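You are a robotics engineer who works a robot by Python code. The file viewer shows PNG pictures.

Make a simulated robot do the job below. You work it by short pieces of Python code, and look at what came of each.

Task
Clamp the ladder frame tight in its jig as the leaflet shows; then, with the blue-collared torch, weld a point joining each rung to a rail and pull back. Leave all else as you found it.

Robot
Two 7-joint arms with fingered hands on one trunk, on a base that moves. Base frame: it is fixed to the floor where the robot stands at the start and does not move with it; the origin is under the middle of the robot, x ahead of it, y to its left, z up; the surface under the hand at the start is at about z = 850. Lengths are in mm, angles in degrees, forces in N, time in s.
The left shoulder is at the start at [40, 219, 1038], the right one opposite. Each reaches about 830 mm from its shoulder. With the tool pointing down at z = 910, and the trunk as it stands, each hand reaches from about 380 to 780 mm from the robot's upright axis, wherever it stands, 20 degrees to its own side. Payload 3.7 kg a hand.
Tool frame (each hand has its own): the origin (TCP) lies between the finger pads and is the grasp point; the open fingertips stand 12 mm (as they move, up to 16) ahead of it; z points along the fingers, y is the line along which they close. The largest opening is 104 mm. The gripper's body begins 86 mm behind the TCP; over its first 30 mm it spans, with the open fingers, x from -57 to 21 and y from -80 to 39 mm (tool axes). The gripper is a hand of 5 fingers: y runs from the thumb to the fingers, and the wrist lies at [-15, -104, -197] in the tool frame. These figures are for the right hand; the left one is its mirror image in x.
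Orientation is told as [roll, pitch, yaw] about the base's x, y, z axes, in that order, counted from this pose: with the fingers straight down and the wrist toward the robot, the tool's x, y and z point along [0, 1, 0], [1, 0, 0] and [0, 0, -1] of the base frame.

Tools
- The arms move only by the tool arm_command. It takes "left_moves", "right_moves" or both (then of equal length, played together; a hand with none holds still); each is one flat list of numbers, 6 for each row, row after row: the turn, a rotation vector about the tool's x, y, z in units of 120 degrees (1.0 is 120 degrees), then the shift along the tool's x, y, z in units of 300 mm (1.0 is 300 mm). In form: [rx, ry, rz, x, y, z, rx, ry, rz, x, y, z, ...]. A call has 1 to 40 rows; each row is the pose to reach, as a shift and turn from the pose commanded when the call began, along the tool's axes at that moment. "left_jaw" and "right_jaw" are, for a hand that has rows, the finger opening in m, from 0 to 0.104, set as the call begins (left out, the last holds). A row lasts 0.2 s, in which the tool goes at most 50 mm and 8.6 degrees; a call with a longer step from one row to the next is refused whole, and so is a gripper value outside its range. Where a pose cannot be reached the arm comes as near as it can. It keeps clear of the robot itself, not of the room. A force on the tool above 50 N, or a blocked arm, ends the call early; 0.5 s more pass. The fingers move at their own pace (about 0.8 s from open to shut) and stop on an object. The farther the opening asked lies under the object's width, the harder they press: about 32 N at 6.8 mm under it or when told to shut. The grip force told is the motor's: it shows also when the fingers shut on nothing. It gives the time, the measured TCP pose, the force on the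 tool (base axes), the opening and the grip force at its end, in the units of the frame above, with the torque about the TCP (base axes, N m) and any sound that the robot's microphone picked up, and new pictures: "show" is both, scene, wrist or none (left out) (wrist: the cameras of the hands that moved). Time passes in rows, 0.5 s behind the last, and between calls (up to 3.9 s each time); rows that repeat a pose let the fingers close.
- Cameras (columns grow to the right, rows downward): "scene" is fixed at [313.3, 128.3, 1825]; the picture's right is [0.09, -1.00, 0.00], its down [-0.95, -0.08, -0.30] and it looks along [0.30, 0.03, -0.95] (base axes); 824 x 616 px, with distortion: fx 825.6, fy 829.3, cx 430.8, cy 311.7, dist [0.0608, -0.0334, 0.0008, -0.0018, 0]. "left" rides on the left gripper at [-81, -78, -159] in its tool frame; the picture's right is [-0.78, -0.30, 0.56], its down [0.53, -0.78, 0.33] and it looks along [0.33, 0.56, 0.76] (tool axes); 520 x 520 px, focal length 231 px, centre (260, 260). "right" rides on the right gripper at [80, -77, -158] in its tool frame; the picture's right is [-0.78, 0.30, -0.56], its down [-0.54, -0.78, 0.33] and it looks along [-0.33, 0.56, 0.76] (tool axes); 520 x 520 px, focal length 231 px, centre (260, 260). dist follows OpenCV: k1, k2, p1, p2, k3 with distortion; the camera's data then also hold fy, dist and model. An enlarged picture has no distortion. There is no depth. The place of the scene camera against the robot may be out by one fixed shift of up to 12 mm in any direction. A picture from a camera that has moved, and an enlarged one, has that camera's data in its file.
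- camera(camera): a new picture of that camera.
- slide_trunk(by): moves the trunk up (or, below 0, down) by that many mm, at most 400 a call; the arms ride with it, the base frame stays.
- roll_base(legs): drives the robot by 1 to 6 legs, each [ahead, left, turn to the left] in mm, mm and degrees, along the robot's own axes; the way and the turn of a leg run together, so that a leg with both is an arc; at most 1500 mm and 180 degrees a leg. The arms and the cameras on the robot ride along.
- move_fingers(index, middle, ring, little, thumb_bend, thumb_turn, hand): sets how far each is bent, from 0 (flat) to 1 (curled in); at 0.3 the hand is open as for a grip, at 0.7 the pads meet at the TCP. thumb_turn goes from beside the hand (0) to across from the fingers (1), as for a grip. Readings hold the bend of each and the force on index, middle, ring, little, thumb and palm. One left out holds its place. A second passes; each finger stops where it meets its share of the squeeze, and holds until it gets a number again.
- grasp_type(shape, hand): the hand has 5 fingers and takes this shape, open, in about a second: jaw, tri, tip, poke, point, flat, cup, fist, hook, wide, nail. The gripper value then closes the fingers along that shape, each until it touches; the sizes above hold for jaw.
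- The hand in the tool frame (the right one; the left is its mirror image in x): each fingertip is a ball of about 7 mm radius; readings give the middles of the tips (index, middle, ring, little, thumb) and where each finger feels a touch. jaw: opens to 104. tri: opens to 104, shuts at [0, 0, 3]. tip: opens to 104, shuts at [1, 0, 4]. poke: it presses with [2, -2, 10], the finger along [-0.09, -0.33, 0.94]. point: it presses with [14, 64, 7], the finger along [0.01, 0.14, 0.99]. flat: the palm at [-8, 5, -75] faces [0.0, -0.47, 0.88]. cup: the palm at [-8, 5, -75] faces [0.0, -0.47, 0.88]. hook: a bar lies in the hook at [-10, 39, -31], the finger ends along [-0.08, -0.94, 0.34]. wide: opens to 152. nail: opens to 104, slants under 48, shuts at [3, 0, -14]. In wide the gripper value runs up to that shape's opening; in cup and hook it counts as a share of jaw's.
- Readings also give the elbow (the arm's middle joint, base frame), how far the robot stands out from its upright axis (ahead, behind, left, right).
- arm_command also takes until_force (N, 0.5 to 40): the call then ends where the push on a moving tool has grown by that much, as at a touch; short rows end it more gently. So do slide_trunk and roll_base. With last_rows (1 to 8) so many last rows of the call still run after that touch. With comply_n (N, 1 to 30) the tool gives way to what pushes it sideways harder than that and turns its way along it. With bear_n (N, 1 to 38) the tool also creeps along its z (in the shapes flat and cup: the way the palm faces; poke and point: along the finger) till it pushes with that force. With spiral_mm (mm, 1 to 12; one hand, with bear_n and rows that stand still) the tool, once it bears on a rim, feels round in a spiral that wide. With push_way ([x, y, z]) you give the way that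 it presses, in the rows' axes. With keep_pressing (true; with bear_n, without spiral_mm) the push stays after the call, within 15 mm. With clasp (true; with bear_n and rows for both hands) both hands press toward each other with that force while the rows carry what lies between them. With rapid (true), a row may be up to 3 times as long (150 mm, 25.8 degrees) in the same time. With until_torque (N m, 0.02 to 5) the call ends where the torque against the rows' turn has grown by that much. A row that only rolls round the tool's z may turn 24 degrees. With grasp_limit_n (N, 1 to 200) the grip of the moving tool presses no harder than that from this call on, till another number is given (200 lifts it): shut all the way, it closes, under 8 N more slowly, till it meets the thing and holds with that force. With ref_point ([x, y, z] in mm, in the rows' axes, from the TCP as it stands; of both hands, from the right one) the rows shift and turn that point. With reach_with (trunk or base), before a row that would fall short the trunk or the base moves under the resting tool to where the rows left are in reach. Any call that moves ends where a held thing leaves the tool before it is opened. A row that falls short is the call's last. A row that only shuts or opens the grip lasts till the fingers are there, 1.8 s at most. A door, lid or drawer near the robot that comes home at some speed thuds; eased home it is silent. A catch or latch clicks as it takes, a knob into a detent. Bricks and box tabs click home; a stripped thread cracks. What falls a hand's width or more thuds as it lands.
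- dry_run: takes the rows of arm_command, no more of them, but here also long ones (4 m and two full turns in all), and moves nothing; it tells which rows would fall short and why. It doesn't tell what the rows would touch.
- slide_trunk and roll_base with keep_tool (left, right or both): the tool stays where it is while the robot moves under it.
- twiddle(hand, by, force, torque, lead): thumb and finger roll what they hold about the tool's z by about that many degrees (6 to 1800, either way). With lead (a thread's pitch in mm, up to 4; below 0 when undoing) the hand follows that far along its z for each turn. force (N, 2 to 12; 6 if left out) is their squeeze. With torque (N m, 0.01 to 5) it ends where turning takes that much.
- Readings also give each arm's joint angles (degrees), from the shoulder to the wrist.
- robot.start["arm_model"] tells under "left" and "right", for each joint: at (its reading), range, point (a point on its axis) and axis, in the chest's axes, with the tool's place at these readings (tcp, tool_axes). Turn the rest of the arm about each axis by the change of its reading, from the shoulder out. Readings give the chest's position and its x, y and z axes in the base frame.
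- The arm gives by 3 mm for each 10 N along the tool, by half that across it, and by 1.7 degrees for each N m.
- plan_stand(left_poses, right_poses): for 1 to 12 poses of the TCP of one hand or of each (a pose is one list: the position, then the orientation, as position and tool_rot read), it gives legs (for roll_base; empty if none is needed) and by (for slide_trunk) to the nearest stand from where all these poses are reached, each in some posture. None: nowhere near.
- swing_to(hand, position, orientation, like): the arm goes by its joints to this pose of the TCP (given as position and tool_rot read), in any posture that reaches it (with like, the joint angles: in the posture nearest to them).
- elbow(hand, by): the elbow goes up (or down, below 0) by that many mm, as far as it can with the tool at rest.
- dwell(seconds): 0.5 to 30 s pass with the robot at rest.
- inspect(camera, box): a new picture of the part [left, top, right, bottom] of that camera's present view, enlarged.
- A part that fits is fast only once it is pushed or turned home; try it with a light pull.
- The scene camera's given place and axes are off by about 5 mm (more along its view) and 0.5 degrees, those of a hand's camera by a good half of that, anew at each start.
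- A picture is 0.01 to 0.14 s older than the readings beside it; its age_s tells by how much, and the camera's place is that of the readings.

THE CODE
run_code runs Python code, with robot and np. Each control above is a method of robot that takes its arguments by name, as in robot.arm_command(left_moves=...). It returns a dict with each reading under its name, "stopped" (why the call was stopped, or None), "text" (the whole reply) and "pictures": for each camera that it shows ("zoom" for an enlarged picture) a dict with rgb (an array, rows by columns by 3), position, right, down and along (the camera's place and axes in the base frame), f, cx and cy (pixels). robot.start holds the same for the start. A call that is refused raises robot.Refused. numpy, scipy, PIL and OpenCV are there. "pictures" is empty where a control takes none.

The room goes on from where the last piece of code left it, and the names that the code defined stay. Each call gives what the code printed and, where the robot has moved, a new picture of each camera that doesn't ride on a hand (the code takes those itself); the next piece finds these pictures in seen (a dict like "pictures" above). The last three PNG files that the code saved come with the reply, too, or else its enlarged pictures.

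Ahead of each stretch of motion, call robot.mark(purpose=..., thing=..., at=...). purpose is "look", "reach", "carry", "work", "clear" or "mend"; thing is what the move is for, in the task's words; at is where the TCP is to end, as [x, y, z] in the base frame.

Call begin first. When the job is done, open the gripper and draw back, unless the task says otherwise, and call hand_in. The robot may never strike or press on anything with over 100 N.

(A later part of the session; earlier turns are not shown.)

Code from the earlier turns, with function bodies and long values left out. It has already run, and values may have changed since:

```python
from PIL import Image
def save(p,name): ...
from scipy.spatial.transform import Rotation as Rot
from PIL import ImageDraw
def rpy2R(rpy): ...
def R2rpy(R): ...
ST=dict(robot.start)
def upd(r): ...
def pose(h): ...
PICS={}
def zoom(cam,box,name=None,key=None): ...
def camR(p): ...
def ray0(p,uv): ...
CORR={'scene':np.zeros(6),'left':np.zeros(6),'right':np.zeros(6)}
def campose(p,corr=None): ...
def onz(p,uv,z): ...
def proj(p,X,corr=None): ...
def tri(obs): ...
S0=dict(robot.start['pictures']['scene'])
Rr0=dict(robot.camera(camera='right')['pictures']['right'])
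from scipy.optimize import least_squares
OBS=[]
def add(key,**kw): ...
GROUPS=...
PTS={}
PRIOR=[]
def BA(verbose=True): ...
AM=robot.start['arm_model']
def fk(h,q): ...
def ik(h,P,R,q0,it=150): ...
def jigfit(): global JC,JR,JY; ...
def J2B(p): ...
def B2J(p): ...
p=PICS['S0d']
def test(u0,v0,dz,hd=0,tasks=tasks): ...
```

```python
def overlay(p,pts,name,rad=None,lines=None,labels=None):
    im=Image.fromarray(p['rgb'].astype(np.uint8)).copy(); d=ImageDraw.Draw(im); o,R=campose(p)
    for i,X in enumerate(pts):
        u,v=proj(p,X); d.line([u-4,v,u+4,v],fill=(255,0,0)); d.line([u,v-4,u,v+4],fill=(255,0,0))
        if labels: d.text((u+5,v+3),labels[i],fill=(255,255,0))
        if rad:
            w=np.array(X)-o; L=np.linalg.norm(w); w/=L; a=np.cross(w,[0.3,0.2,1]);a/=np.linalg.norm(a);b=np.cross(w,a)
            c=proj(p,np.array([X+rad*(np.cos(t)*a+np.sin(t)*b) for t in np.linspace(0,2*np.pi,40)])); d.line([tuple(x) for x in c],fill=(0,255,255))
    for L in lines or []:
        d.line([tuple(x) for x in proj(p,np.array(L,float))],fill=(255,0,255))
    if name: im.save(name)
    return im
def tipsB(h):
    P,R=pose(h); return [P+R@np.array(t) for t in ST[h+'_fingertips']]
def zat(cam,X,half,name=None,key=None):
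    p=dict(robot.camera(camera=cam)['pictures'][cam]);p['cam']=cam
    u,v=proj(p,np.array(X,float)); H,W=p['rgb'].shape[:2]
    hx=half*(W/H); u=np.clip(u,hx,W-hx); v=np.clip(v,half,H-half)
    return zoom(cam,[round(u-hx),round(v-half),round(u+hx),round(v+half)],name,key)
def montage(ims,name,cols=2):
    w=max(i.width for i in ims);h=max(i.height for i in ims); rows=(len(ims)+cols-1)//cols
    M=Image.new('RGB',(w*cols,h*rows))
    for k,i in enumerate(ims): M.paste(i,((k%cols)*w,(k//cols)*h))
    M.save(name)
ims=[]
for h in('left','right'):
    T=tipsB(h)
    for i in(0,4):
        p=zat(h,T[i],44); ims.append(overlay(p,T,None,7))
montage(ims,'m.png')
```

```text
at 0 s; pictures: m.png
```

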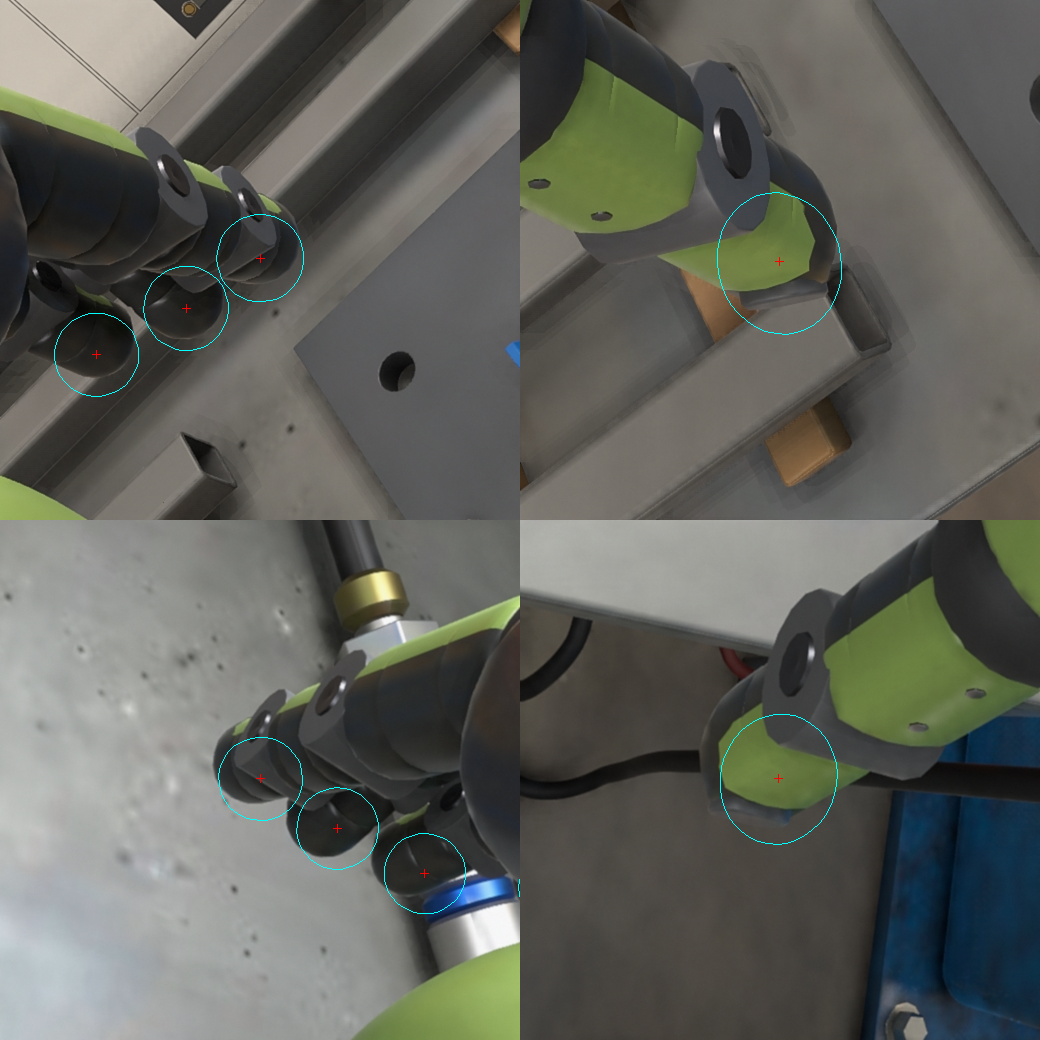

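```python
from scipy.spatial.transform import Slerp
def JRot(yaw=0,pitch=0,roll=0): return rpy2R([roll,pitch,JY+yaw])
def brief(r,hs=('left','right')):
    print('t',r.get('time'),'stopped:',r.get('stopped'))
    for h in hs:
        if h+'_position' in r:
            print(' ',h,'J',B2J(r[h+'_position']),'rot',np.array(r[h+'_tool_rot'])-[0,0,JY],'F',JR.T@np.array(r[h+'_force']),'T',JR.T@np.array(r[h+'_ft_torque']),'gap',r[h+'_finger_gap'],'grip',r[h+'_grip_force'],'ff',r[h+'_finger forces'],'q',np.round(r[h+'_joint angles']))
    for l in r['text'].split('\n'):
        k=l.split(':')[0]
        if not(k.startswith(('left_','right_','time','trunk travel','robot x','stands out','chest','at '))) and l.strip(): print('  >',l)
def dense(P0,Ra,wps,blend=30):
    Ps=[np.array(P0,float)]+[np.array(w[0],float) for w in wps]; Rs=[Ra]
    for w in wps: Rs.append(w[1] if len(w)>1 and w[1] is not None else Rs[-1])
    sl=Slerp(np.arange(len(Ps)),Rot.from_matrix(np.array(Rs)))
    lin=lambda s:np.array([np.interp(s,np.arange(len(Ps)),np.array(Ps)[:,k]) for k in range(3)])
    out=[];prev=0
    for i in range(1,len(Ps)):
        if i<len(Ps)-1:
            b=wps[i-1][2] if len(wps[i-1])>2 else blend
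            a=min(.5,b/max(1e-6,np.linalg.norm(Ps[i]-Ps[i-1])));c=min(.5,b/max(1e-6,np.linalg.norm(Ps[i+1]-Ps[i])))
        else: a=c=0
        for s in np.linspace(prev,i-a,40): out.append((lin(s),s))
        if a>0:
            A,B,C=lin(i-a),Ps[i],lin(i+c)
            for t in np.linspace(0,1,30)[1:-1]: out.append(((1-t)**2*A+2*t*(1-t)*B+t*t*C,(1-t)**2*(i-a)+2*t*(1-t)*i+t*t*(i+c)))
        prev=i+c
    return np.array([o[0] for o in out]), sl(np.clip([o[1] for o in out],0,len(Ps)-1))
def plan(h,wps,step=38,astep=7,N=None,blend=30,ease=True,start=None):
    P0,Ra=start or pose(h); P,Q=dense(P0,Ra,wps,blend)
    d=np.maximum(np.linalg.norm(np.diff(P,axis=0),axis=1)/step,np.degrees((Q[:-1].inv()*Q[1:]).magnitude())/astep)+1e-9
    s=np.r_[0,np.cumsum(d)]; L=s[-1]
    n=N or max(1,int(np.ceil(L+(2 if ease and L>0.6 else 0))))
    if ease and n>2:
        w=np.minimum(1,np.minimum(np.arange(n)+0.6,n-np.arange(n)-0.5)/2.1)
    else: w=np.ones(n)
    ss=np.minimum(np.cumsum(w)/w.sum()*L,L)
    Pi=np.array([np.interp(ss,s,P[:,k]) for k in range(3)]).T; Qi=Slerp(s,Q)(ss)
    return [(Pi[i],Qi[i].as_matrix()) for i in range(n)]
def rows(h,poses):
    P0,Ra=pose(h); out=[]
    for P,R in poses: out+=list(np.degrees(Rot.from_matrix(Ra.T@R).as_rotvec())/120)+list(Ra.T@(P-P0)/300)
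    return [float(x) for x in out]
def go(left=None,right=None,step=38,astep=7,blend=30,hold=0,ease=True,dry=False,quiet=False,**kw):
    W={h:w for h,w in(('left',left),('right',right)) if w is not None}
    N=max(len(plan(h,w,step,astep,None,blend,ease)) for h,w in W.items()); a={}
    for h,w in W.items():
        ps=plan(h,w,step,astep,N,blend,ease); a[h+'_moves']=rows(h,ps+[ps[-1]]*hold)
    if dry: r=robot.dry_run(**a); print(N,'rows;',r['text'][:700]); return r
    r=upd(robot.arm_command(**a,**kw))
    if not quiet: brief(r,list(W))
    return r
def still(h,n=2,quiet=False,**kw):
    r=upd(robot.arm_command(**{h+'_moves':[0.]*6*n},**kw))
    if not quiet: brief(r,[h])
    return r
def mark(purpose,thing,at): robot.mark(purpose=purpose,thing=thing,at=[float(x) for x in at])
def legto(u,v,hd=0):
    x,y,a=ST['robot x, y, heading']; T=J2B([u,v,0])[:2]-[x,y]; th=JY+hd-a
    d=Rot.from_euler('z',-(a+th/2),degrees=True).as_matrix()[:2,:2]@T
    k=1 if abs(th)<1e-3 else np.radians(th/2)/np.sin(np.radians(th/2))
    return [float(d[0]*k),float(d[1]*k),float(th)]
leg=legto(-480,10); print(leg)
mark('reach','locating pins',J2B([35,-150,1061]))
r=upd(robot.roll_base(legs=[leg])); brief(r); print(r['robot x, y, heading'],B2J(r['robot x, y, heading'][:2]+[0]),r['chest position'])
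print({k:v for k,v in r['pictures']['scene'].items() if k!='rgb'})
```

```text
[110.63109692506237, -9.013170703982537, 11.938141495363798]
t 1.9 stopped: None
  left J [  12.17  276.05 1045.9 ] rot [0.   0.   0.06] F [ 0.44 -0.81 -0.3 ] T [0.02 0.01 0.  ] gap 103.7 grip 0.1 ff [0.0, 0.0, 0.0, 0.0, 0.0, 0.0] q [  82.   44.  -35.  104.   63. -114.   39.]
  right J [  35.98 -146.11 1061.7 ] rot [-0.1   0.1   0.16] F [-0.2  -0.47  0.2 ] T [-0.01 -0.02  0.03] gap 103.7 grip 0.0 ff [0.1, 0.1, 0.0, 0.0, 0.0, 0.0] q [  96.   34.  -54.   98. -114.  109. -128.]
[112.0, 5.3, 12.0] [-477.06   16.08    0.  ] [112.7, 3.3, 1037.4]
{'position': array([ 313.3,  128.3, 1825. ]), 'right': array([ 0.09, -1.  ,  0.  ]), 'down': array([-0.95, -0.08, -0.3 ]), 'along': array([ 0.3 ,  0.03, -0.95]), 'f': 825.6, 'cx': 430.8, 'cy': 311.7, 'fy': 829.3, 'dist': array([ 0.06, -0.03,  0.  , -0.  ,  0.  ]), 'model': 'radial', 'age_s': 0.124}
at 2 s; pictures: scene
```

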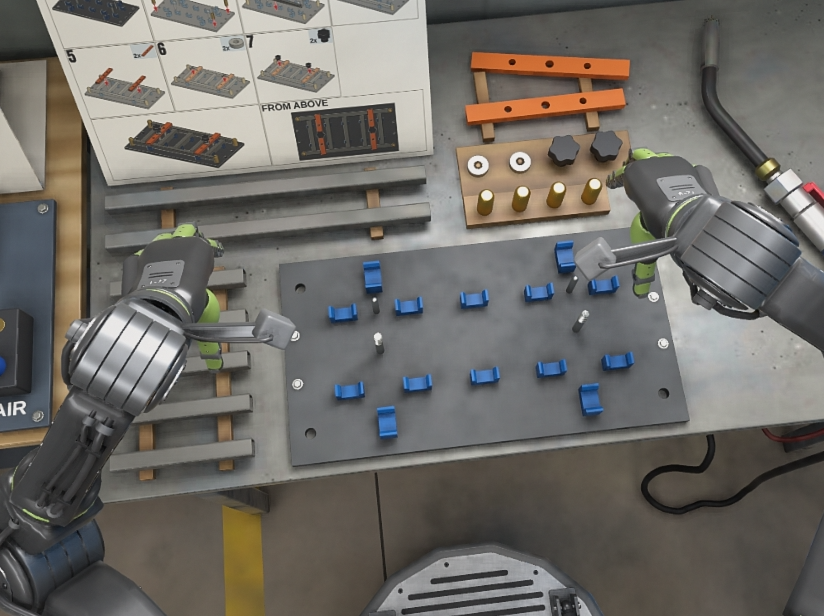

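```python
from scipy import ndimage as ndi
RAD={'h':7.3,'s':4.6,'p':7.0,'w':14.0,'b':4.6,'g':2.3}
def radof(n):
    if n in('bn2','bf2'): return 5.5
    return RAD[n[0]]
def fitcirc(p,X,r,srch=4.0,rr=0.12,arc=None,normal=None):
    img=ndi.gaussian_filter(p['rgb'].astype(float),(1.2,1.2,0)); gy,gx=np.gradient(img,axis=(0,1))
    o,_=campose(p); sc=p['f']/np.linalg.norm(X-o); t=np.linspace(0,2*np.pi,72,endpoint=False) if arc is None else np.radians(np.linspace(arc[0],arc[1],60))
    def curve(r):
        c=proj(p,X+r*np.c_[np.cos(t),np.sin(t),0*t]); c2=proj(p,X+r*np.c_[np.cos(t+.01),np.sin(t+.01),0*t]); d=c2-c; d/=np.linalg.norm(d,axis=1)[:,None]
        return c,np.c_[d[:,1],-d[:,0]]
    def score(c,n,offs):
        pts=c[None]+offs[:,None]; s=0
        for ch in range(3):
            g=ndi.map_coordinates(gx[...,ch],[pts[...,1],pts[...,0]],order=1)*n[:,0]+ndi.map_coordinates(gy[...,ch],[pts[...,1],pts[...,0]],order=1)*n[:,1]; s=s+g*g
        return (s**0.3).mean(1)
    S=srch*sc; g=np.arange(-S,S+.1,max(1,S/16)); offs=np.array([(a,b) for a in g for b in g]); best=(-1,)
    for r1 in r*np.linspace(1-rr,1+rr,7):
        c,n=curve(r1); s=score(c,n,offs); i=s.argmax()
        if s[i]>best[0]: best=(s[i],r1,offs[i])
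    from scipy.optimize import minimize
    m=minimize(lambda x:-score(*curve(x[2]/sc),x[None,:2])[0],[*best[2],best[1]*sc],method='Nelder-Mead',options=dict(xatol=.05,fatol=1e-4,initial_simplex=np.array([*best[2],best[1]*sc])+np.r_[np.zeros((1,3)),np.eye(3)]))
    r1=m.x[2]/sc; return proj(p,X)+m.x[:2], r1, curve(r1)[0]+m.x[:2], -m.fun
CNT=[0]; CAND={}
def detect(cam,names,out='m.png',srch=4.0,pts=None,show=True):
    full=dict(robot.camera(camera=cam)['pictures'][cam]);full['cam']=cam; H,W=full['rgb'].shape[:2]; ims=[]; CAND.setdefault(cam,{}).clear()
    for n in names:
        X=(pts or PTS)[n]; o,R=campose(full)
        if (X-o)@R[:,2]<20: continue
        u,v=proj(full,X)
        if not(6<u<W-6 and 6<v<H-6): continue
        CNT[0]+=1; key=f'{cam[0]}{CNT[0]}'; p=zat(cam,X,52 if cam=='scene' else 44,None,key)
        uv,r,c,s=fitcirc(p,X,radof(n),srch); CAND[cam][n]=(key,uv)
        im=Image.fromarray(p['rgb'].astype(np.uint8)); hw=max(30,int(1.8*np.abs(c-uv).max())); x0,y0=int(uv[0]-hw),int(uv[1]-hw)
        im=im.crop((x0,y0,x0+2*hw,y0+2*hw)).resize((200,200),Image.BICUBIC); d=ImageDraw.Draw(im); k=100/hw
        for q in c[::2]: a,b=(q-[x0,y0]+.5)*k; d.ellipse([a-.7,b-.7,a+.7,b+.7],fill=(255,0,255))
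        e=B2J(onz(p,uv,X[2]))-B2J(X); d.text((2,2),f'{cam[0]} {n} r{r:.1f} d({e[0]:.1f},{e[1]:.1f})',fill=(0,255,0)); ims.append(im)
    if out and ims: montage(ims,out,5)
    return ims
def accept(cam,names=None,skip=()):
    for n,(key,uv) in CAND[cam].items():
        if (names is None or n in names) and n not in skip: OBS.append((key,n,uv))
ALL=['hRR','hFR','hRL','hFL','studL','studR','pin1','pin2','pin3','pin4','w1','w2','bn1','bn2','bn3']
detect('scene',ALL,'m1.png');detect('left',ALL,'m2.png');detect('right',ALL,'m3.png')
```

```text
at 2 s; pictures: m1.png, m2.png, m3.png
```

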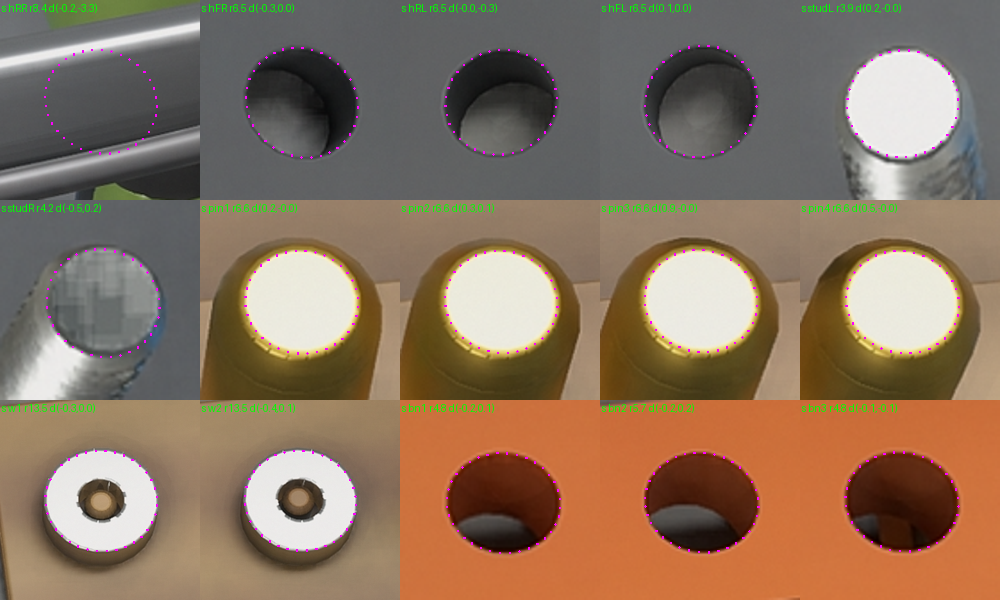

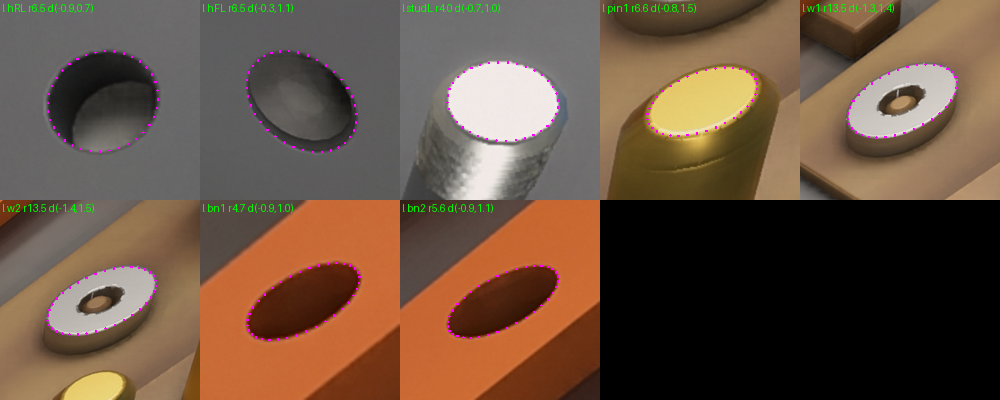

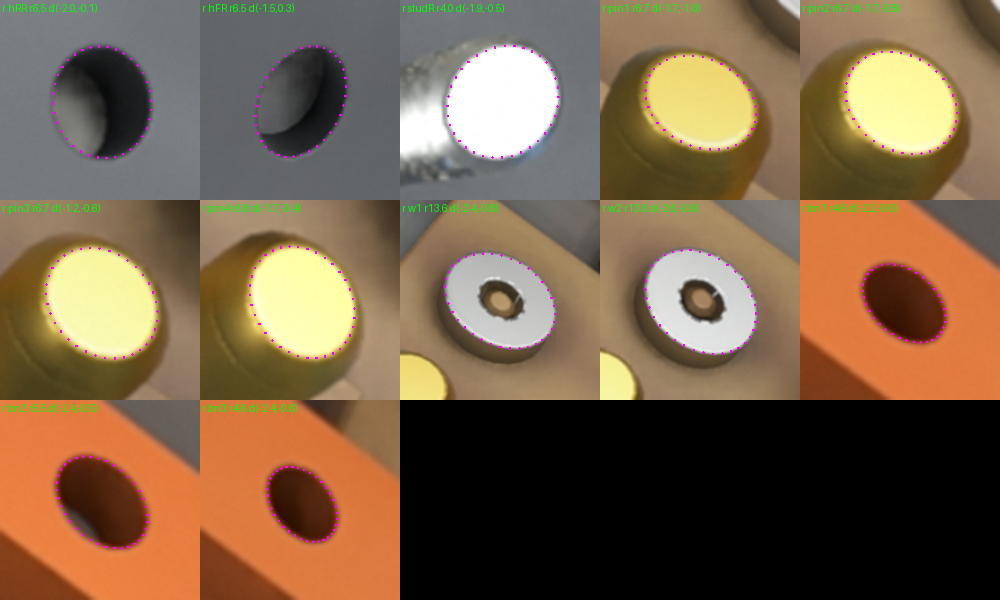

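```python
accept('scene',skip=['hRR','studR']);accept('left');accept('right')
RAD.update(h=6.5,s=4.0,p=6.6,w=13.5,b=4.7)
BA();jigfit()
for n in ['pin1','pin2','pin3','pin4','w1','w2']: print(n,B2J(PTS[n]))
def gripP(h,X,R,off):  # TCP so that tool-frame point off is at X
    return np.array(X)-R@np.array(off,float)
R=JRot(0); T=gripP('right',PTS['pin4'],R,[-2.5,0,35])
go(right=[(T+[0,0,45],R),(T,R)],dry=True)
```

```text
bR1 [ 652.31 -121.87  867.98] [3.34 2.59 4.15]
bR2 [ 594.35 -134.15  867.98] [3.07 2.6  4.16]
bf1 [965.64  70.92 866.  ] [4.78 2.45 3.94]
bf2 [964.86  21.33 869.79] [4.79 2.56 3.9 ]
bf3 [963.99 -28.08 873.89] [4.81 2.69 3.86]
bn1 [889.79  72.35 873.77] [4.19 2.28 3.71]
bn2 [900.51  23.86 873.77] [4.3  2.42 3.71]
bn3 [911.07 -24.49 873.75] [4.41 2.58 3.71]
cFL [410.56 289.34 863.42] [2.09 1.63 3.6 ]
cFR [ 505.14 -166.08  863.42] [2.71 2.73 3.6 ]
cRL [652.03 340.16 863.42] [2.9  1.95 3.6 ]
cRR [ 747.53 -115.62  863.41] [3.65 2.68 3.6 ]
guideL [602.82 213.32 908.79] [2.66 1.69 3.45]
guideR [651.87 -19.61 908.8 ] [3.03 2.17 3.44]
hFL [448.42 272.99 863.41] [2.14 1.57 3.6 ]
hFR [ 534.39 -136.06  863.41] [2.73 2.57 3.6 ]
hRL [623.32 309.77 863.42] [2.74 1.81 3.6 ]
hRR [709.29 -99.55 863.43] [3.41 2.57 3.6 ]
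pin1 [750.11  92.08 904.75] [3.36 1.99 3.48]
pin2 [759.15  48.34 904.78] [3.45 2.1  3.49]
pin3 [768.22   4.65 904.77] [3.53 2.23 3.49]
pin4 [777.4  -38.91 904.77] [3.63 2.39 3.49]
studL [554.2  203.19 926.31] [2.42 1.59 3.33]
studR [603.25 -29.86 926.33] [2.79 2.12 3.33]
w1 [810.12 104.96 865.65] [3.74 2.1  3.7 ]
w2 [820.41  51.17 865.65] [3.83 2.23 3.7 ]
{'scene': array([ 1.8 ,  7.07, -2.14,  0.09,  0.28, -0.4 ]), 'left': array([ 1.32, -3.39,  2.89, -0.36, -0.16, -0.13]), 'right': array([-0.51,  1.17, -8.35, -0.22, -0.43,  0.08])}
rms 0.6990248770868653 [('L0c', 'pin3', array([-2.5 ,  0.18])), ('R0b', 'pin3', array([ 2.25, -0.9 ]))]
jig [578.71  86.7    0.  ] 11.864990896733298 res 1.255008122257749
pin1 [168.84 -29.98 904.75]
pin2 [168.7  -74.65 904.78]
pin3 [ 168.58 -119.26  904.77]
pin4 [ 168.61 -163.78  904.77]
w1 [230.22 -29.72 865.65]
w2 [229.23 -84.47 865.65]
8 rows; every row is in reach
right fingertips at the last pose, as now bent (base frame): [[832.0, -20.0, 936.0], [836.0, -36.0, 935.0], [840.0, -53.0, 939.0], [841.0, -68.0, 958.0], [719.0, -50.0, 937.0]]
at 2 s; pictures: scene
```

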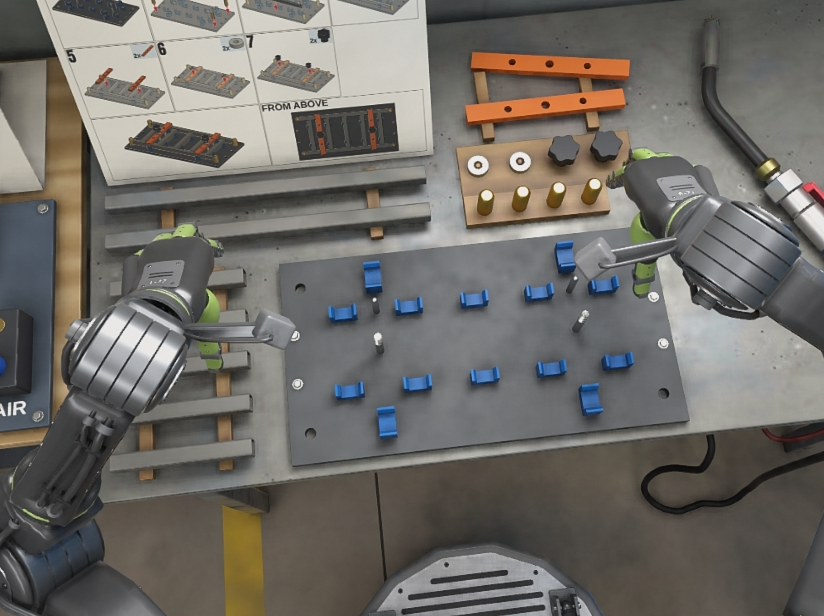

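```python
mark('reach','locating pin',T)
go(right=[(T+[0,0,45],R),(T,R)],right_jaw=0.046)
print(ST['right_fingertips'])
detect('right',ALL,'m1.png')
p=zat('right',PTS['pin4'],90); overlay(p,tipsB('right'),'m2.png',7)
save(robot.camera(camera='right')['pictures']['right'],'m3.png')
```

```text
t 4.4 stopped: None
  right J [ 167.77 -162.47  940.  ] rot [0.   0.1  0.04] F [ 0.67  0.27 -0.4 ] T [-0.01  0.02 -0.05] gap 46.4 grip 0.1 ff [0.0, 0.0, 0.2, 0.0, 0.0, 0.0] q [  88.   31.  -66.   76. -123.   83. -140.]
  > right joints allow a turn about the tool's z of: [90.0, -20.0]
[[6.5, 30.3, 4.5], [-10.0, 30.3, 3.8], [-27.2, 31.0, -0.3], [-42.8, 32.6, -11.6], [-1.0, -30.0, 3.1]]
at 4 s; pictures: scene, m1.png, m2.png, m3.png
```

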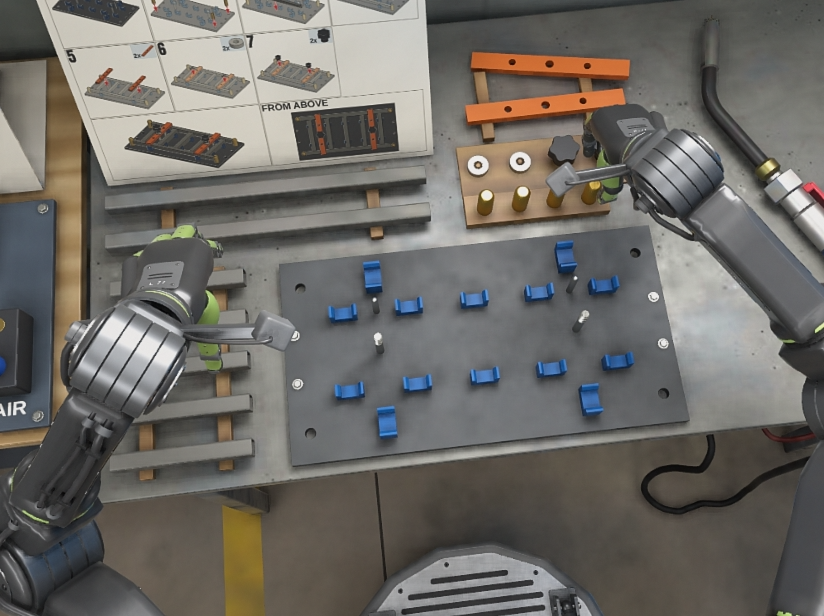

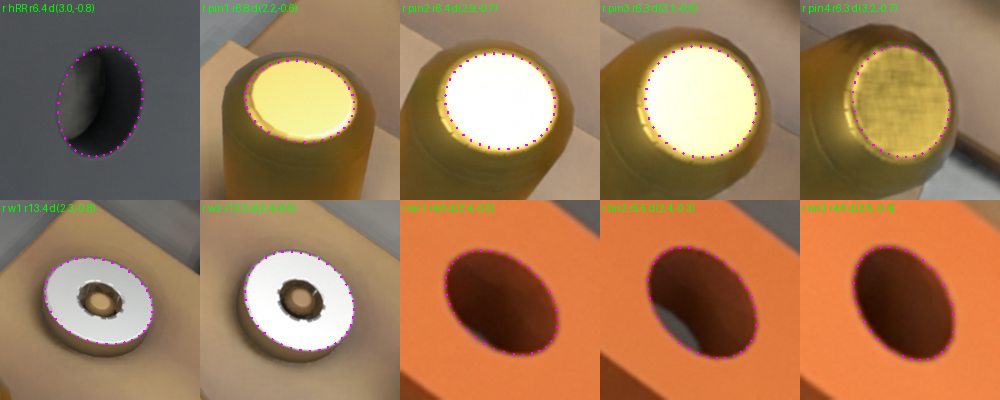

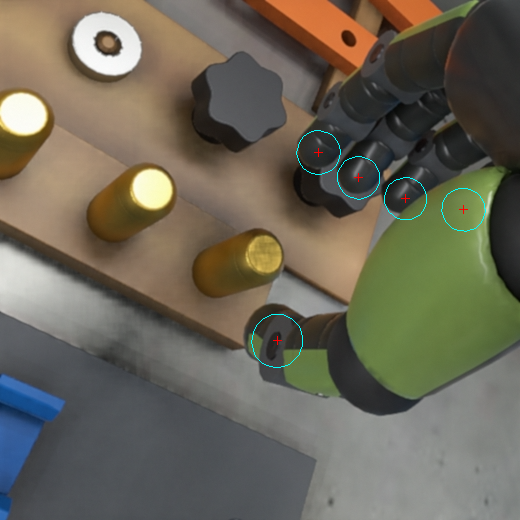

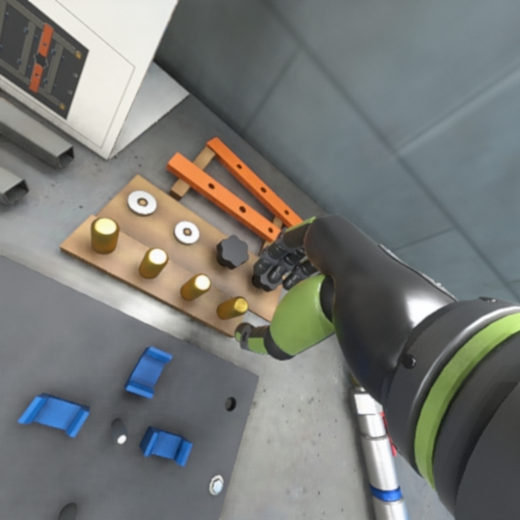

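```python
accept('right')
detect('scene',['hRR','studR'],'m1.png'); accept('scene')
SN=[0.5,0.07]; DST={}
def BA(verbose=True,show=None):
    names=sorted({n for _,n,_ in OBS})
    x0=[np.concatenate([CORR[c] for c in('scene','left','right')])]
    for n in names:
        if n not in PTS:
            k,_,uv=[o for o in OBS if o[1]==n][0]; PTS[n]=onz(PICS[k],uv,880)
        x0.append(PTS[n])
    skey=lambda k:(PICS[k]['cam'],)+tuple(float(v) for v in np.round(PICS[k]['position'],1))
    stands=list(dict.fromkeys(skey(k) for k,_,_ in OBS if PICS[k]['cam']!='scene'))
    x0+= [DST.get(s,np.zeros(6)) for s in stands]
    x0=np.concatenate(x0); n0=18+3*len(names)
    G=[]
    for st in [None]+stands:
        ob=[o for o in OBS if (PICS[o[0]]['cam']=='scene' if st is None else skey(o[0])==st)]
        G.append(dict(ob=ob,cam='scene' if st is None else st[0],sid=None if st is None else stands.index(st),idx=[names.index(o[1]) for o in ob],
          o=np.array([PICS[o[0]]['position'] for o in ob],float),R=np.array([camR(PICS[o[0]]) for o in ob]),xy=np.array([ray0(PICS[o[0]],o[2])[:2] for o in ob]),
          f=np.array([PICS[o[0]]['f']*(0.6 if o[0][0].isupper() else 1) for o in ob])))
    off=dict(scene=0,left=6,right=12)
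    def f(x,split=False):
        P=x[18:n0].reshape(-1,3); D=x[n0:].reshape(-1,6); res=[];det=[]
        for g in G:
            c=x[off[g['cam']]:off[g['cam']]+6]+(0 if g['sid'] is None else D[g['sid']])
            y=(np.einsum('nij,ni->nj',g['R'],P[g['idx']]-g['o'])-c[:3])@Rot.from_rotvec(np.radians(c[3:])).as_matrix()
            e=(y[:,:2]/y[:,2:]-g['xy'])*g['f'][:,None]; res.append(np.arcsinh(e.ravel()/1.5)*1.5/0.8)
            if split: det+=[(o[0],o[1],ee) for o,ee in zip(g['ob'],e)]
        if split: return det
        res+= [x[:3]/8,x[3:6]/0.4,x[6:9]/[2,2,4],x[9:12]/0.25,x[12:15]/[2,2,4],x[15:18]/0.25,(D[:,:3]/SN[0]).ravel(),(D[:,3:]/SN[1]).ravel()]
        for g in GROUPS:
            z=np.array([P[names.index(n),2] for n in g if n in names]); 
            if len(z)>1: res.append((z-z.mean())/0.15)
        for n,ax,v,s in PRIOR:
            if n in names: res.append([(P[names.index(n),ax]-v)/s])
        return np.concatenate(res)
    s=least_squares(f,x0); x=s.x; CORR.update(scene=x[:6],left=x[6:12],right=x[12:18])
    sd=np.sqrt(np.diag(np.linalg.inv(s.jac.T@s.jac)))
    for i,n in enumerate(names): PTS[n]=x[18+3*i:21+3*i]
    jigfit()
    for i,n in enumerate(names):
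        if verbose and (show is None or n in show): print(n,PTS[n],'J',B2J(PTS[n]),sd[18+3*i:21+3*i])
    print(CORR,'cost',s.cost)
    for i,st in enumerate(stands):
        DST[st]=x[n0+6*i:n0+6*i+6]
        if verbose and i>=len(stands)-8:
            g=G[i+1]; print(st,'dJ',JR.T@g['R'][0]@DST[st][:3],JR.T@g['R'][0]@DST[st][3:])
    det=f(x,True); print('rms',np.sqrt(np.mean([e@e for _,_,e in det])),[(k,n,e) for k,n,e in det if np.linalg.norm(e)>2.5])
BA(show=ALL)
```

```text
jig [581.96  86.56   0.  ] 11.871072288675423 res 1.1010745407268985
bn1 [896.14  71.93 870.43] J [304.45 -78.95 870.43] [2.41 1.77 2.62]
bn2 [907.02  22.97 870.43] J [ 305.02 -129.1   870.43] [2.46 1.82 2.62]
bn3 [917.81 -25.95 870.42] J [ 305.52 -179.19  870.42] [2.53 1.89 2.63]
hFL [450.59 274.37 859.42] J [-89.93 210.82 859.42] [1.68 1.45 2.55]
hFR [ 537.22 -138.17  859.43] J [ -90.02 -210.72  859.43] [1.97 1.81 2.55]
hRL [626.92 311.45 859.43] J [ 90.26 210.83 859.43] [1.87 1.53 2.55]
hRR [ 713.84 -101.54  859.46] J [  90.36 -211.2   859.46] [2.17 1.81 2.54]
pin1 [754.68  92.   901.41] J [170.14 -30.21 901.41] [2.07 1.59 2.5 ]
pin2 [764.26  47.86 901.36] J [170.44 -75.38 901.36] [2.11 1.63 2.5 ]
pin3 [773.49   3.78 901.36] J [ 170.41 -120.41  901.36] [2.16 1.69 2.5 ]
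pin4 [782.78 -40.31 901.38] J [ 170.43 -165.47  901.38] [2.21 1.76 2.5 ]
studL [556.85 204.16 923.13] J [ -0.38 120.25 923.13] [1.75 1.41 2.49]
studR [606.35 -30.91 923.11] J [  -0.3  -119.97  923.11] [1.93 1.62 2.48]
w1 [815.74 104.81 861.84] J [232.53 -30.22 861.84] [2.21 1.66 2.59]
w2 [826.15  50.52 861.87] J [231.55 -85.5  861.87] [2.26 1.71 2.59]
{'scene': array([-1.81,  8.67, -5.83,  0.3 ,  0.48, -0.43]), 'left': array([ 1.11, -3.07,  5.21, -0.19, -0.22, -0.21]), 'right': array([-0.8 ,  1.22, -6.66, -0.13, -0.17,  0.14])} cost 31.827045076308675
('left', 412.7, 180.6, 1205.7) dJ [ 0.    0.16 -0.11] [0.02 0.01 0.01]
('right', 438.1, -81.6, 1218.5) dJ [-0.41 -0.14 -0.05] [ 0.    0.05 -0.03]
('left', 478.1, 264.7, 1204.5) dJ [ 0.2  -0.29  0.07] [-0.01 -0.01  0.01]
('right', 555.9, 13.3, 1218.0) dJ [0.74 0.22 0.31] [-0.02 -0.02  0.08]
('right', 686.0, 25.3, 1097.8) dJ [-0.5   0.04 -0.23] [ 0.04 -0.02 -0.06]
rms 0.49781827983760835 []
at 4 s; pictures: m1.png
```

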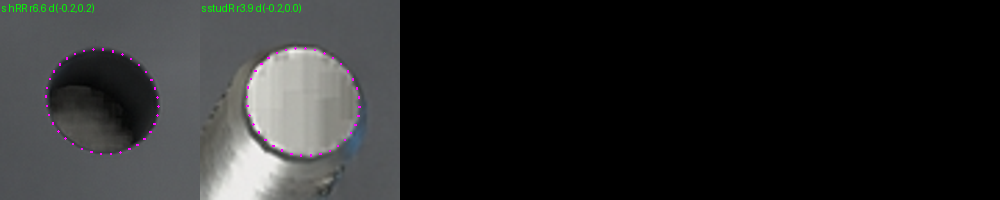

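```python
print('knob2',[ (B2J(a),b) for a,b in [tri([(PICS['S0c'],(585,315)),(PICS['R0b'],(398,282)),(PICS['L0c'],(395,108))])]])
print('knob1',[ (B2J(a),b) for a,b in [tri([(PICS['S0c'],(455,329)),(PICS['R0b'],(322,235)),(PICS['L0c'],(311,198))])]])
print('blockcorner',[ (B2J(a),b) for a,b in [tri([(PICS['S0c'],(153,567)),(PICS['R0b'],(32,210)),(PICS['L0c'],(233,471))])]])
R=JRot(0); T=gripP('right',PTS['pin4']+[0,0,-10],R,[-2,0,0])
mark('reach','locating pin',T)
go(right=[(T+[0,0,28],R),(T,R)],right_jaw=0.038,step=16,blend=10)
p=zat('right',PTS['pin4'],60); overlay(p,tipsB('right')+[PTS['pin4']],'m2.png',7)
```

```text
knob2 [(array([ 230.65, -194.12,  886.49]), [1.55, 0.99, 1.5])]
knob1 [(array([ 231.46, -139.75,  884.94]), [1.07, 0.69, 1.07])]
blockcorner [(array([149.15,  -5.82, 863.68]), [2.0, 0.89, 1.71])]
t 6.0 stopped: None
  right J [ 170.73 -162.66  892.1 ] rot [-0.1   0.1   0.13] F [0. 0. 1.] T [-0.02  0.01  0.  ] gap 35.9 grip 0.1 ff [0.0, 0.0, 0.0, 0.0, 0.0, 0.0] q [  83.   31.  -68.   76. -125.   78. -139.]
  > right joints allow a turn about the tool's z of: [80.0, -20.0]
at 6 s; pictures: scene, m2.png
```

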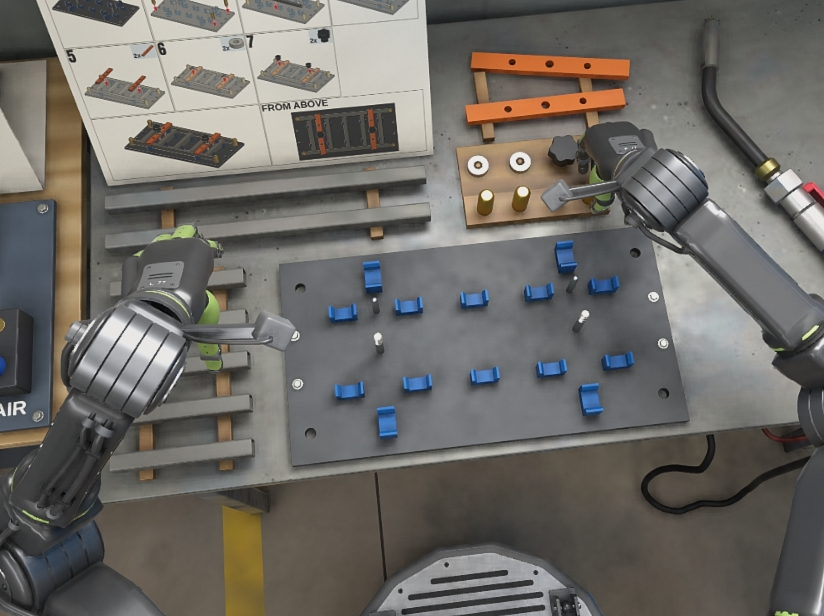

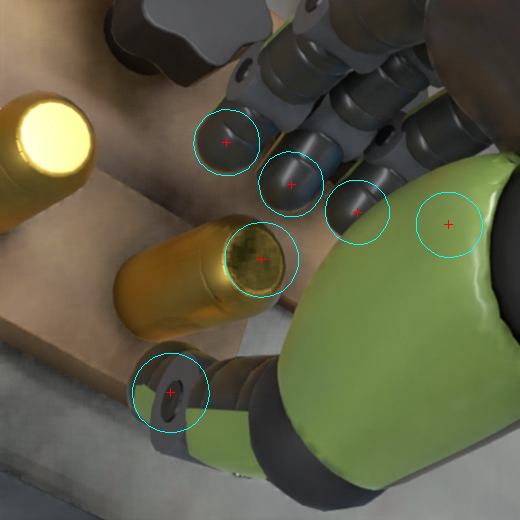

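```python
detect('right',['pin1','pin2','pin3','pin4','w1','w2','hRR','bn1','bn2'],'m1.png')
r=still('right',2,right_jaw=0.0,grasp_limit_n=20)
print(r['text'])
p=zat('right',PTS['pin4'],60); overlay(p,tipsB('right')+[PTS['pin4']],'m2.png',7)
```

```text
t 7.7 stopped: None
  right J [ 170.3  -162.77  892.2 ] rot [0.   0.1  0.13] F [-0.73 -0.56  0.3 ] T [ 0.03 -0.01  0.  ] gap 8.4 grip 13.8 ff [7.6, 3.9, 0.0, 0.0, 11.8, 0.0] q [  83.   32.  -68.   76. -125.   78. -139.]
  > right joints allow a turn about the tool's z of: [80.0, -20.0]
time: 7.7
left_position: [537.5, 360.3, 1046.0]
left_tool_rot: [-0.1, 0.0, 11.9]
left_force: [0.0, -0.1, -0.3]
left_mean force: [0.09, -0.07, -0.02]
left_ft_torque: [-0.03, 0.0, -0.01]
left_finger_gap: 103.7
left_grip_force: 0.2
left_shape: jaw
left_bend: [0.3, 0.3, 0.3, 0.3, 0.3, 0.97]
left_finger forces: [0.0, 0.0, 0.1, 0.0, 0.0, 0.0]
left_fingertips: [[-5.7, 57.6, 2.7], [11.0, 59.3, 4.2], [27.8, 59.0, 0.1], [43.4, 56.6, -19.2], [-0.1, -60.5, 1.8]]
left_joint angles: [82.1, 44.4, -35.0, 104.5, 63.0, -114.5, 39.0]
left_elbow: [292.9, 482.4, 1020.2]
right_position: [782.1, -37.7, 892.2]
right_tool_rot: [0.0, 0.1, 12.0]
right_force: [-0.6, -0.7, 0.3]
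right_mean force: [0.19, -0.08, 0.18]
right_ft_torque: [0.03, 0.0, 0.0]
right_finger_gap: 8.4
right_grip_force: 13.8
right_shape: jaw
right_bend: [0.67, 0.68, 0.71, 0.71, 0.63, 1.0]
right_finger forces: [7.6, 3.9, 0.0, 0.0, 11.8, 0.0]
right_fingertips: [[5.6, 8.4, 5.1], [-11.9, 8.6, 4.3], [-26.6, 2.1, 1.6], [-42.9, 4.2, -12.4], [0.1, -17.1, 3.1]]
right_touch: [[4.0, 5.4, 3.8], [-8.5, 5.4, 3.7], -, -, [-1.6, -11.9, 3.3]]
right_joint angles: [82.9, 31.5, -67.6, 76.4, -125.0, 78.4, -139.0]
right_elbow: [500.2, -293.9, 1010.2]
right joints allow a turn about the tool's z of: [80.0, -20.0]
trunk travel left (down, up): [-275.0, 196.0]
robot x, y, heading: [111.9, 5.2, 12.0]
stands out: [697.0, 409.0, 513.0, 446.0]
chest position: [112.9, 3.4, 1037.2]
chest axes: [[0.9784, 0.2066, -0.0022], [-0.2066, 0.9784, -0.0005], [0.002, 0.0009, 1.0]]
at 8 s; pictures: scene, m1.png, m2.png
```

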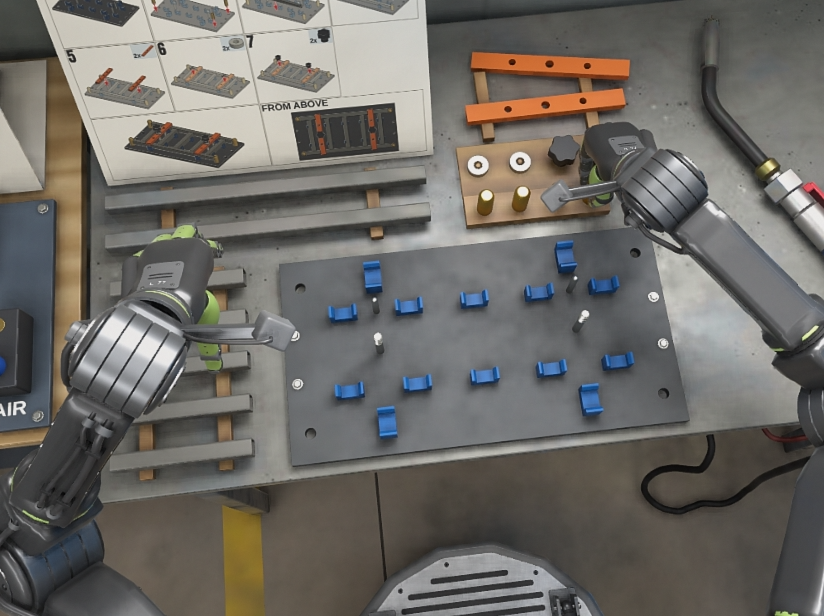

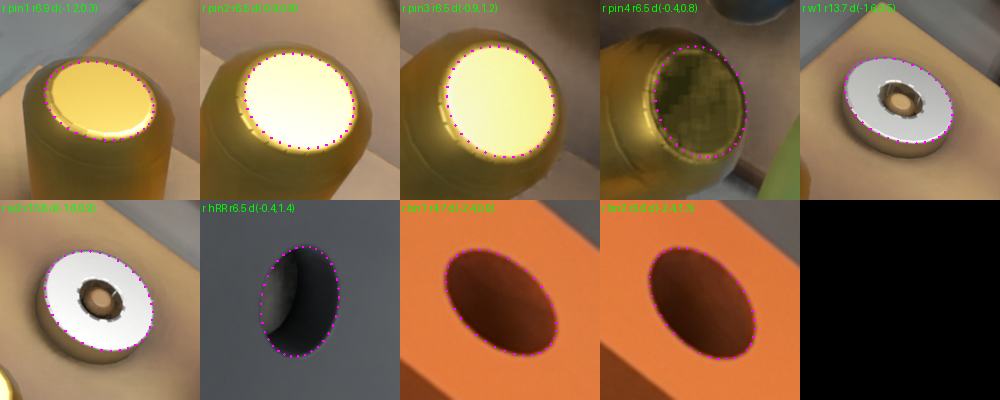

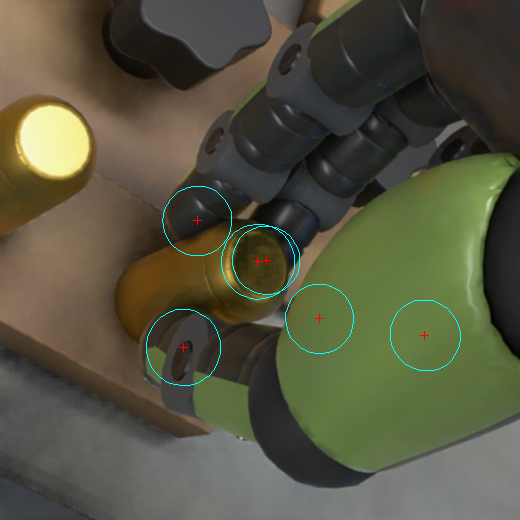

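```python
accept('right',skip=['pin4','pin1'])
def circ3(r,h):
    t=[np.array(x) for x in r[h+'_touch'] if x is not None and not isinstance(x,str) and len(x)==3]
    A=np.array([[2*p[0],2*p[1],1] for p in t]);b=np.array([p[0]**2+p[1]**2 for p in t]); s=np.linalg.lstsq(A,b,rcond=None)[0]
    return s[:2],np.sqrt(s[2]+s[0]**2+s[1]**2)
print(r['right_touch']); c,rad=circ3(r,'right'); print(c,rad)
P,Rt=pose('right'); X=P+Rt@np.r_[c,0]; PRIOR+= [('pin4',0,X[0],.7),('pin4',1,X[1],.7)]
BA(show=['pin1','pin2','pin3','pin4','hRR','hFR'])
off=np.r_[c,0]; R=JRot(0)
T=gripP('right',np.r_[PTS['hRR'][:2],915],R,off)
mark('carry','locating pin',T)
r=go(right=[(P+[0,0,38],R,14),(T+[0,0,15],R,14),(T,R)],step=22)
print(r['right_touch'],circ3(r,'right'))
p=zat('right',PTS['hRR']+[0,0,25],60); overlay(p,[PTS['hRR']],'m2.png')
```

```text
[[4.0, 5.4, 3.8], [-8.5, 5.4, 3.7], None, None, [-1.6, -11.9, 3.3]]
[-2.25 -2.13] 9.78836858782298
jig [579.95  86.59   0.  ] 11.860508242343524 res 1.118867146011155
hFR [ 535.13 -138.26  859.8 ] J [ -90.08 -210.83  859.8 ] [0.81 0.83 2.11]
hRR [ 711.73 -101.55  859.83] J [  90.3  -211.21  859.83] [0.72 0.71 2.1 ]
pin1 [752.74  92.01 901.56] J [170.21 -30.2  901.56] [0.7  0.66 2.1 ]
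pin2 [762.33  47.85 901.53] J [170.53 -75.39 901.53] [0.68 0.64 2.1 ]
pin3 [771.56   3.77 901.53] J [ 170.5  -120.43  901.53] [0.67 0.64 2.1 ]
pin4 [780.78 -40.36 901.54] J [ 170.46 -165.51  901.54] [0.66 0.65 2.1 ]
{'scene': array([-1.9 ,  8.73, -7.16,  0.2 ,  0.47, -0.42]), 'left': array([ 0.94, -2.05,  3.95, -0.26, -0.17, -0.17]), 'right': array([-0.83,  2.24, -8.13, -0.17, -0.22,  0.16])} cost 37.02291075314067
('left', 412.7, 180.6, 1205.7) dJ [-0.09  0.09 -0.05] [0.   0.01 0.01]
('right', 438.1, -81.6, 1218.5) dJ [-0.45 -0.19 -0.15] [-0.01  0.08 -0.02]
('left', 478.1, 264.7, 1204.5) dJ [ 0.23 -0.16  0.02] [ 0.01 -0.01  0.01]
('right', 555.9, 13.3, 1218.0) dJ [0.82 0.39 0.11] [-0.01  0.01  0.1 ]
('right', 686.0, 25.3, 1097.8) dJ [-0.49  0.32 -0.57] [ 0.05  0.03 -0.05]
('right', 691.3, 24.4, 1049.8) dJ [-0.12 -0.42  0.63] [-0.   -0.1  -0.03]
rms 0.49611722149191845 []
t 9.9 stopped: None
  right J [  92.59 -209.39  912.5 ] rot [ 0.   -0.1  -0.26] F [-0.6   0.54 -1.5 ] T [-0.01 -0.02  0.  ] gap 4.7 grip 20.1 ff [17.1, 13.3, 0.1, 0.1, 17.8, 0.0] q [  81.   47.  -64.   99. -121.   85. -133.]
  > right joints allow a turn about the tool's z of: [130.0, -30.0]
[[1.6, 4.9, 4.4], [-8.9, 6.3, 5.2], None, None, [-2.0, -11.9, 2.5]] (array([-4.73, -2.53]), np.float64(9.7621296385217))
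at 10 s; pictures: scene, m2.png
```

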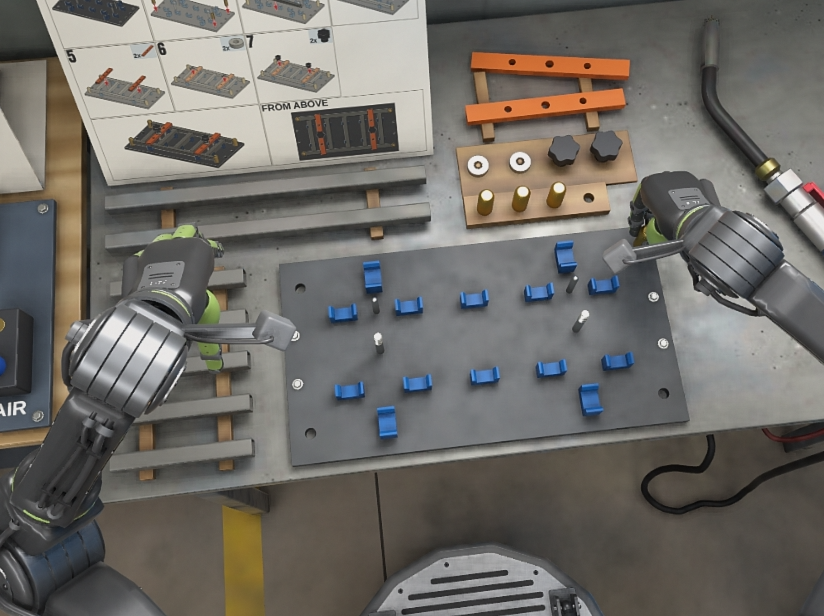

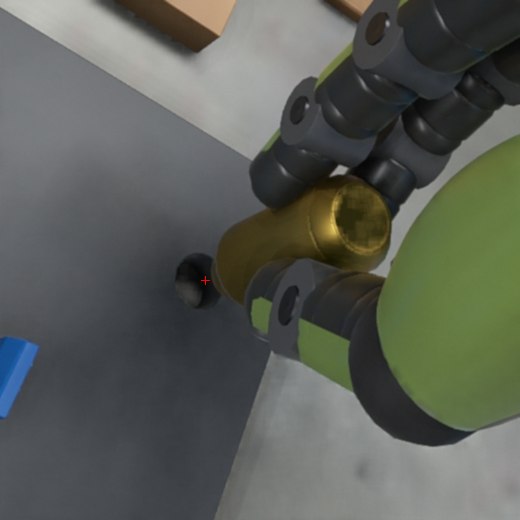

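```python
def circle(X,r,ax=(0,0,1),n=48):
    ax=np.array(ax,float);ax/=np.linalg.norm(ax);a=np.cross(ax,[0.3,1,0.1]);a/=np.linalg.norm(a);b=np.cross(ax,a)
    return [np.array(X)+r*(np.cos(t)*a+np.sin(t)*b) for t in np.linspace(0,2*np.pi,n)]
detect('right',['pin1','pin2','pin3','w1','w2','hFR','studR','bn1','bn2'],'m1.png')
P,Rt=pose('right')
top=P+Rt@np.array([-4,-2.4,-9.3]); ax=-Rt[:,2]
L=[circle(top,6.6,ax),circle(top-ax*37,10,ax),circle(top-ax*4,10,ax),circle(top-ax*47,6,ax),circle(PTS['hRR'],6.5)]
p=zat('right',PTS['hRR']+[0,0,30],44); a=overlay(p,[],None,lines=L); a0=Image.fromarray(p['rgb'])
p2=zat('scene',PTS['hRR']+[0,0,30],52); b=overlay(p2,[],None,lines=L); b0=Image.fromarray(p2['rgb'])
montage([a0,a],'m2.png'); montage([b0.crop((200,100,620,520)),b.crop((200,100,620,520))],'m3.png')
```

```text
at 10 s; pictures: m1.png, m2.png, m3.png
```

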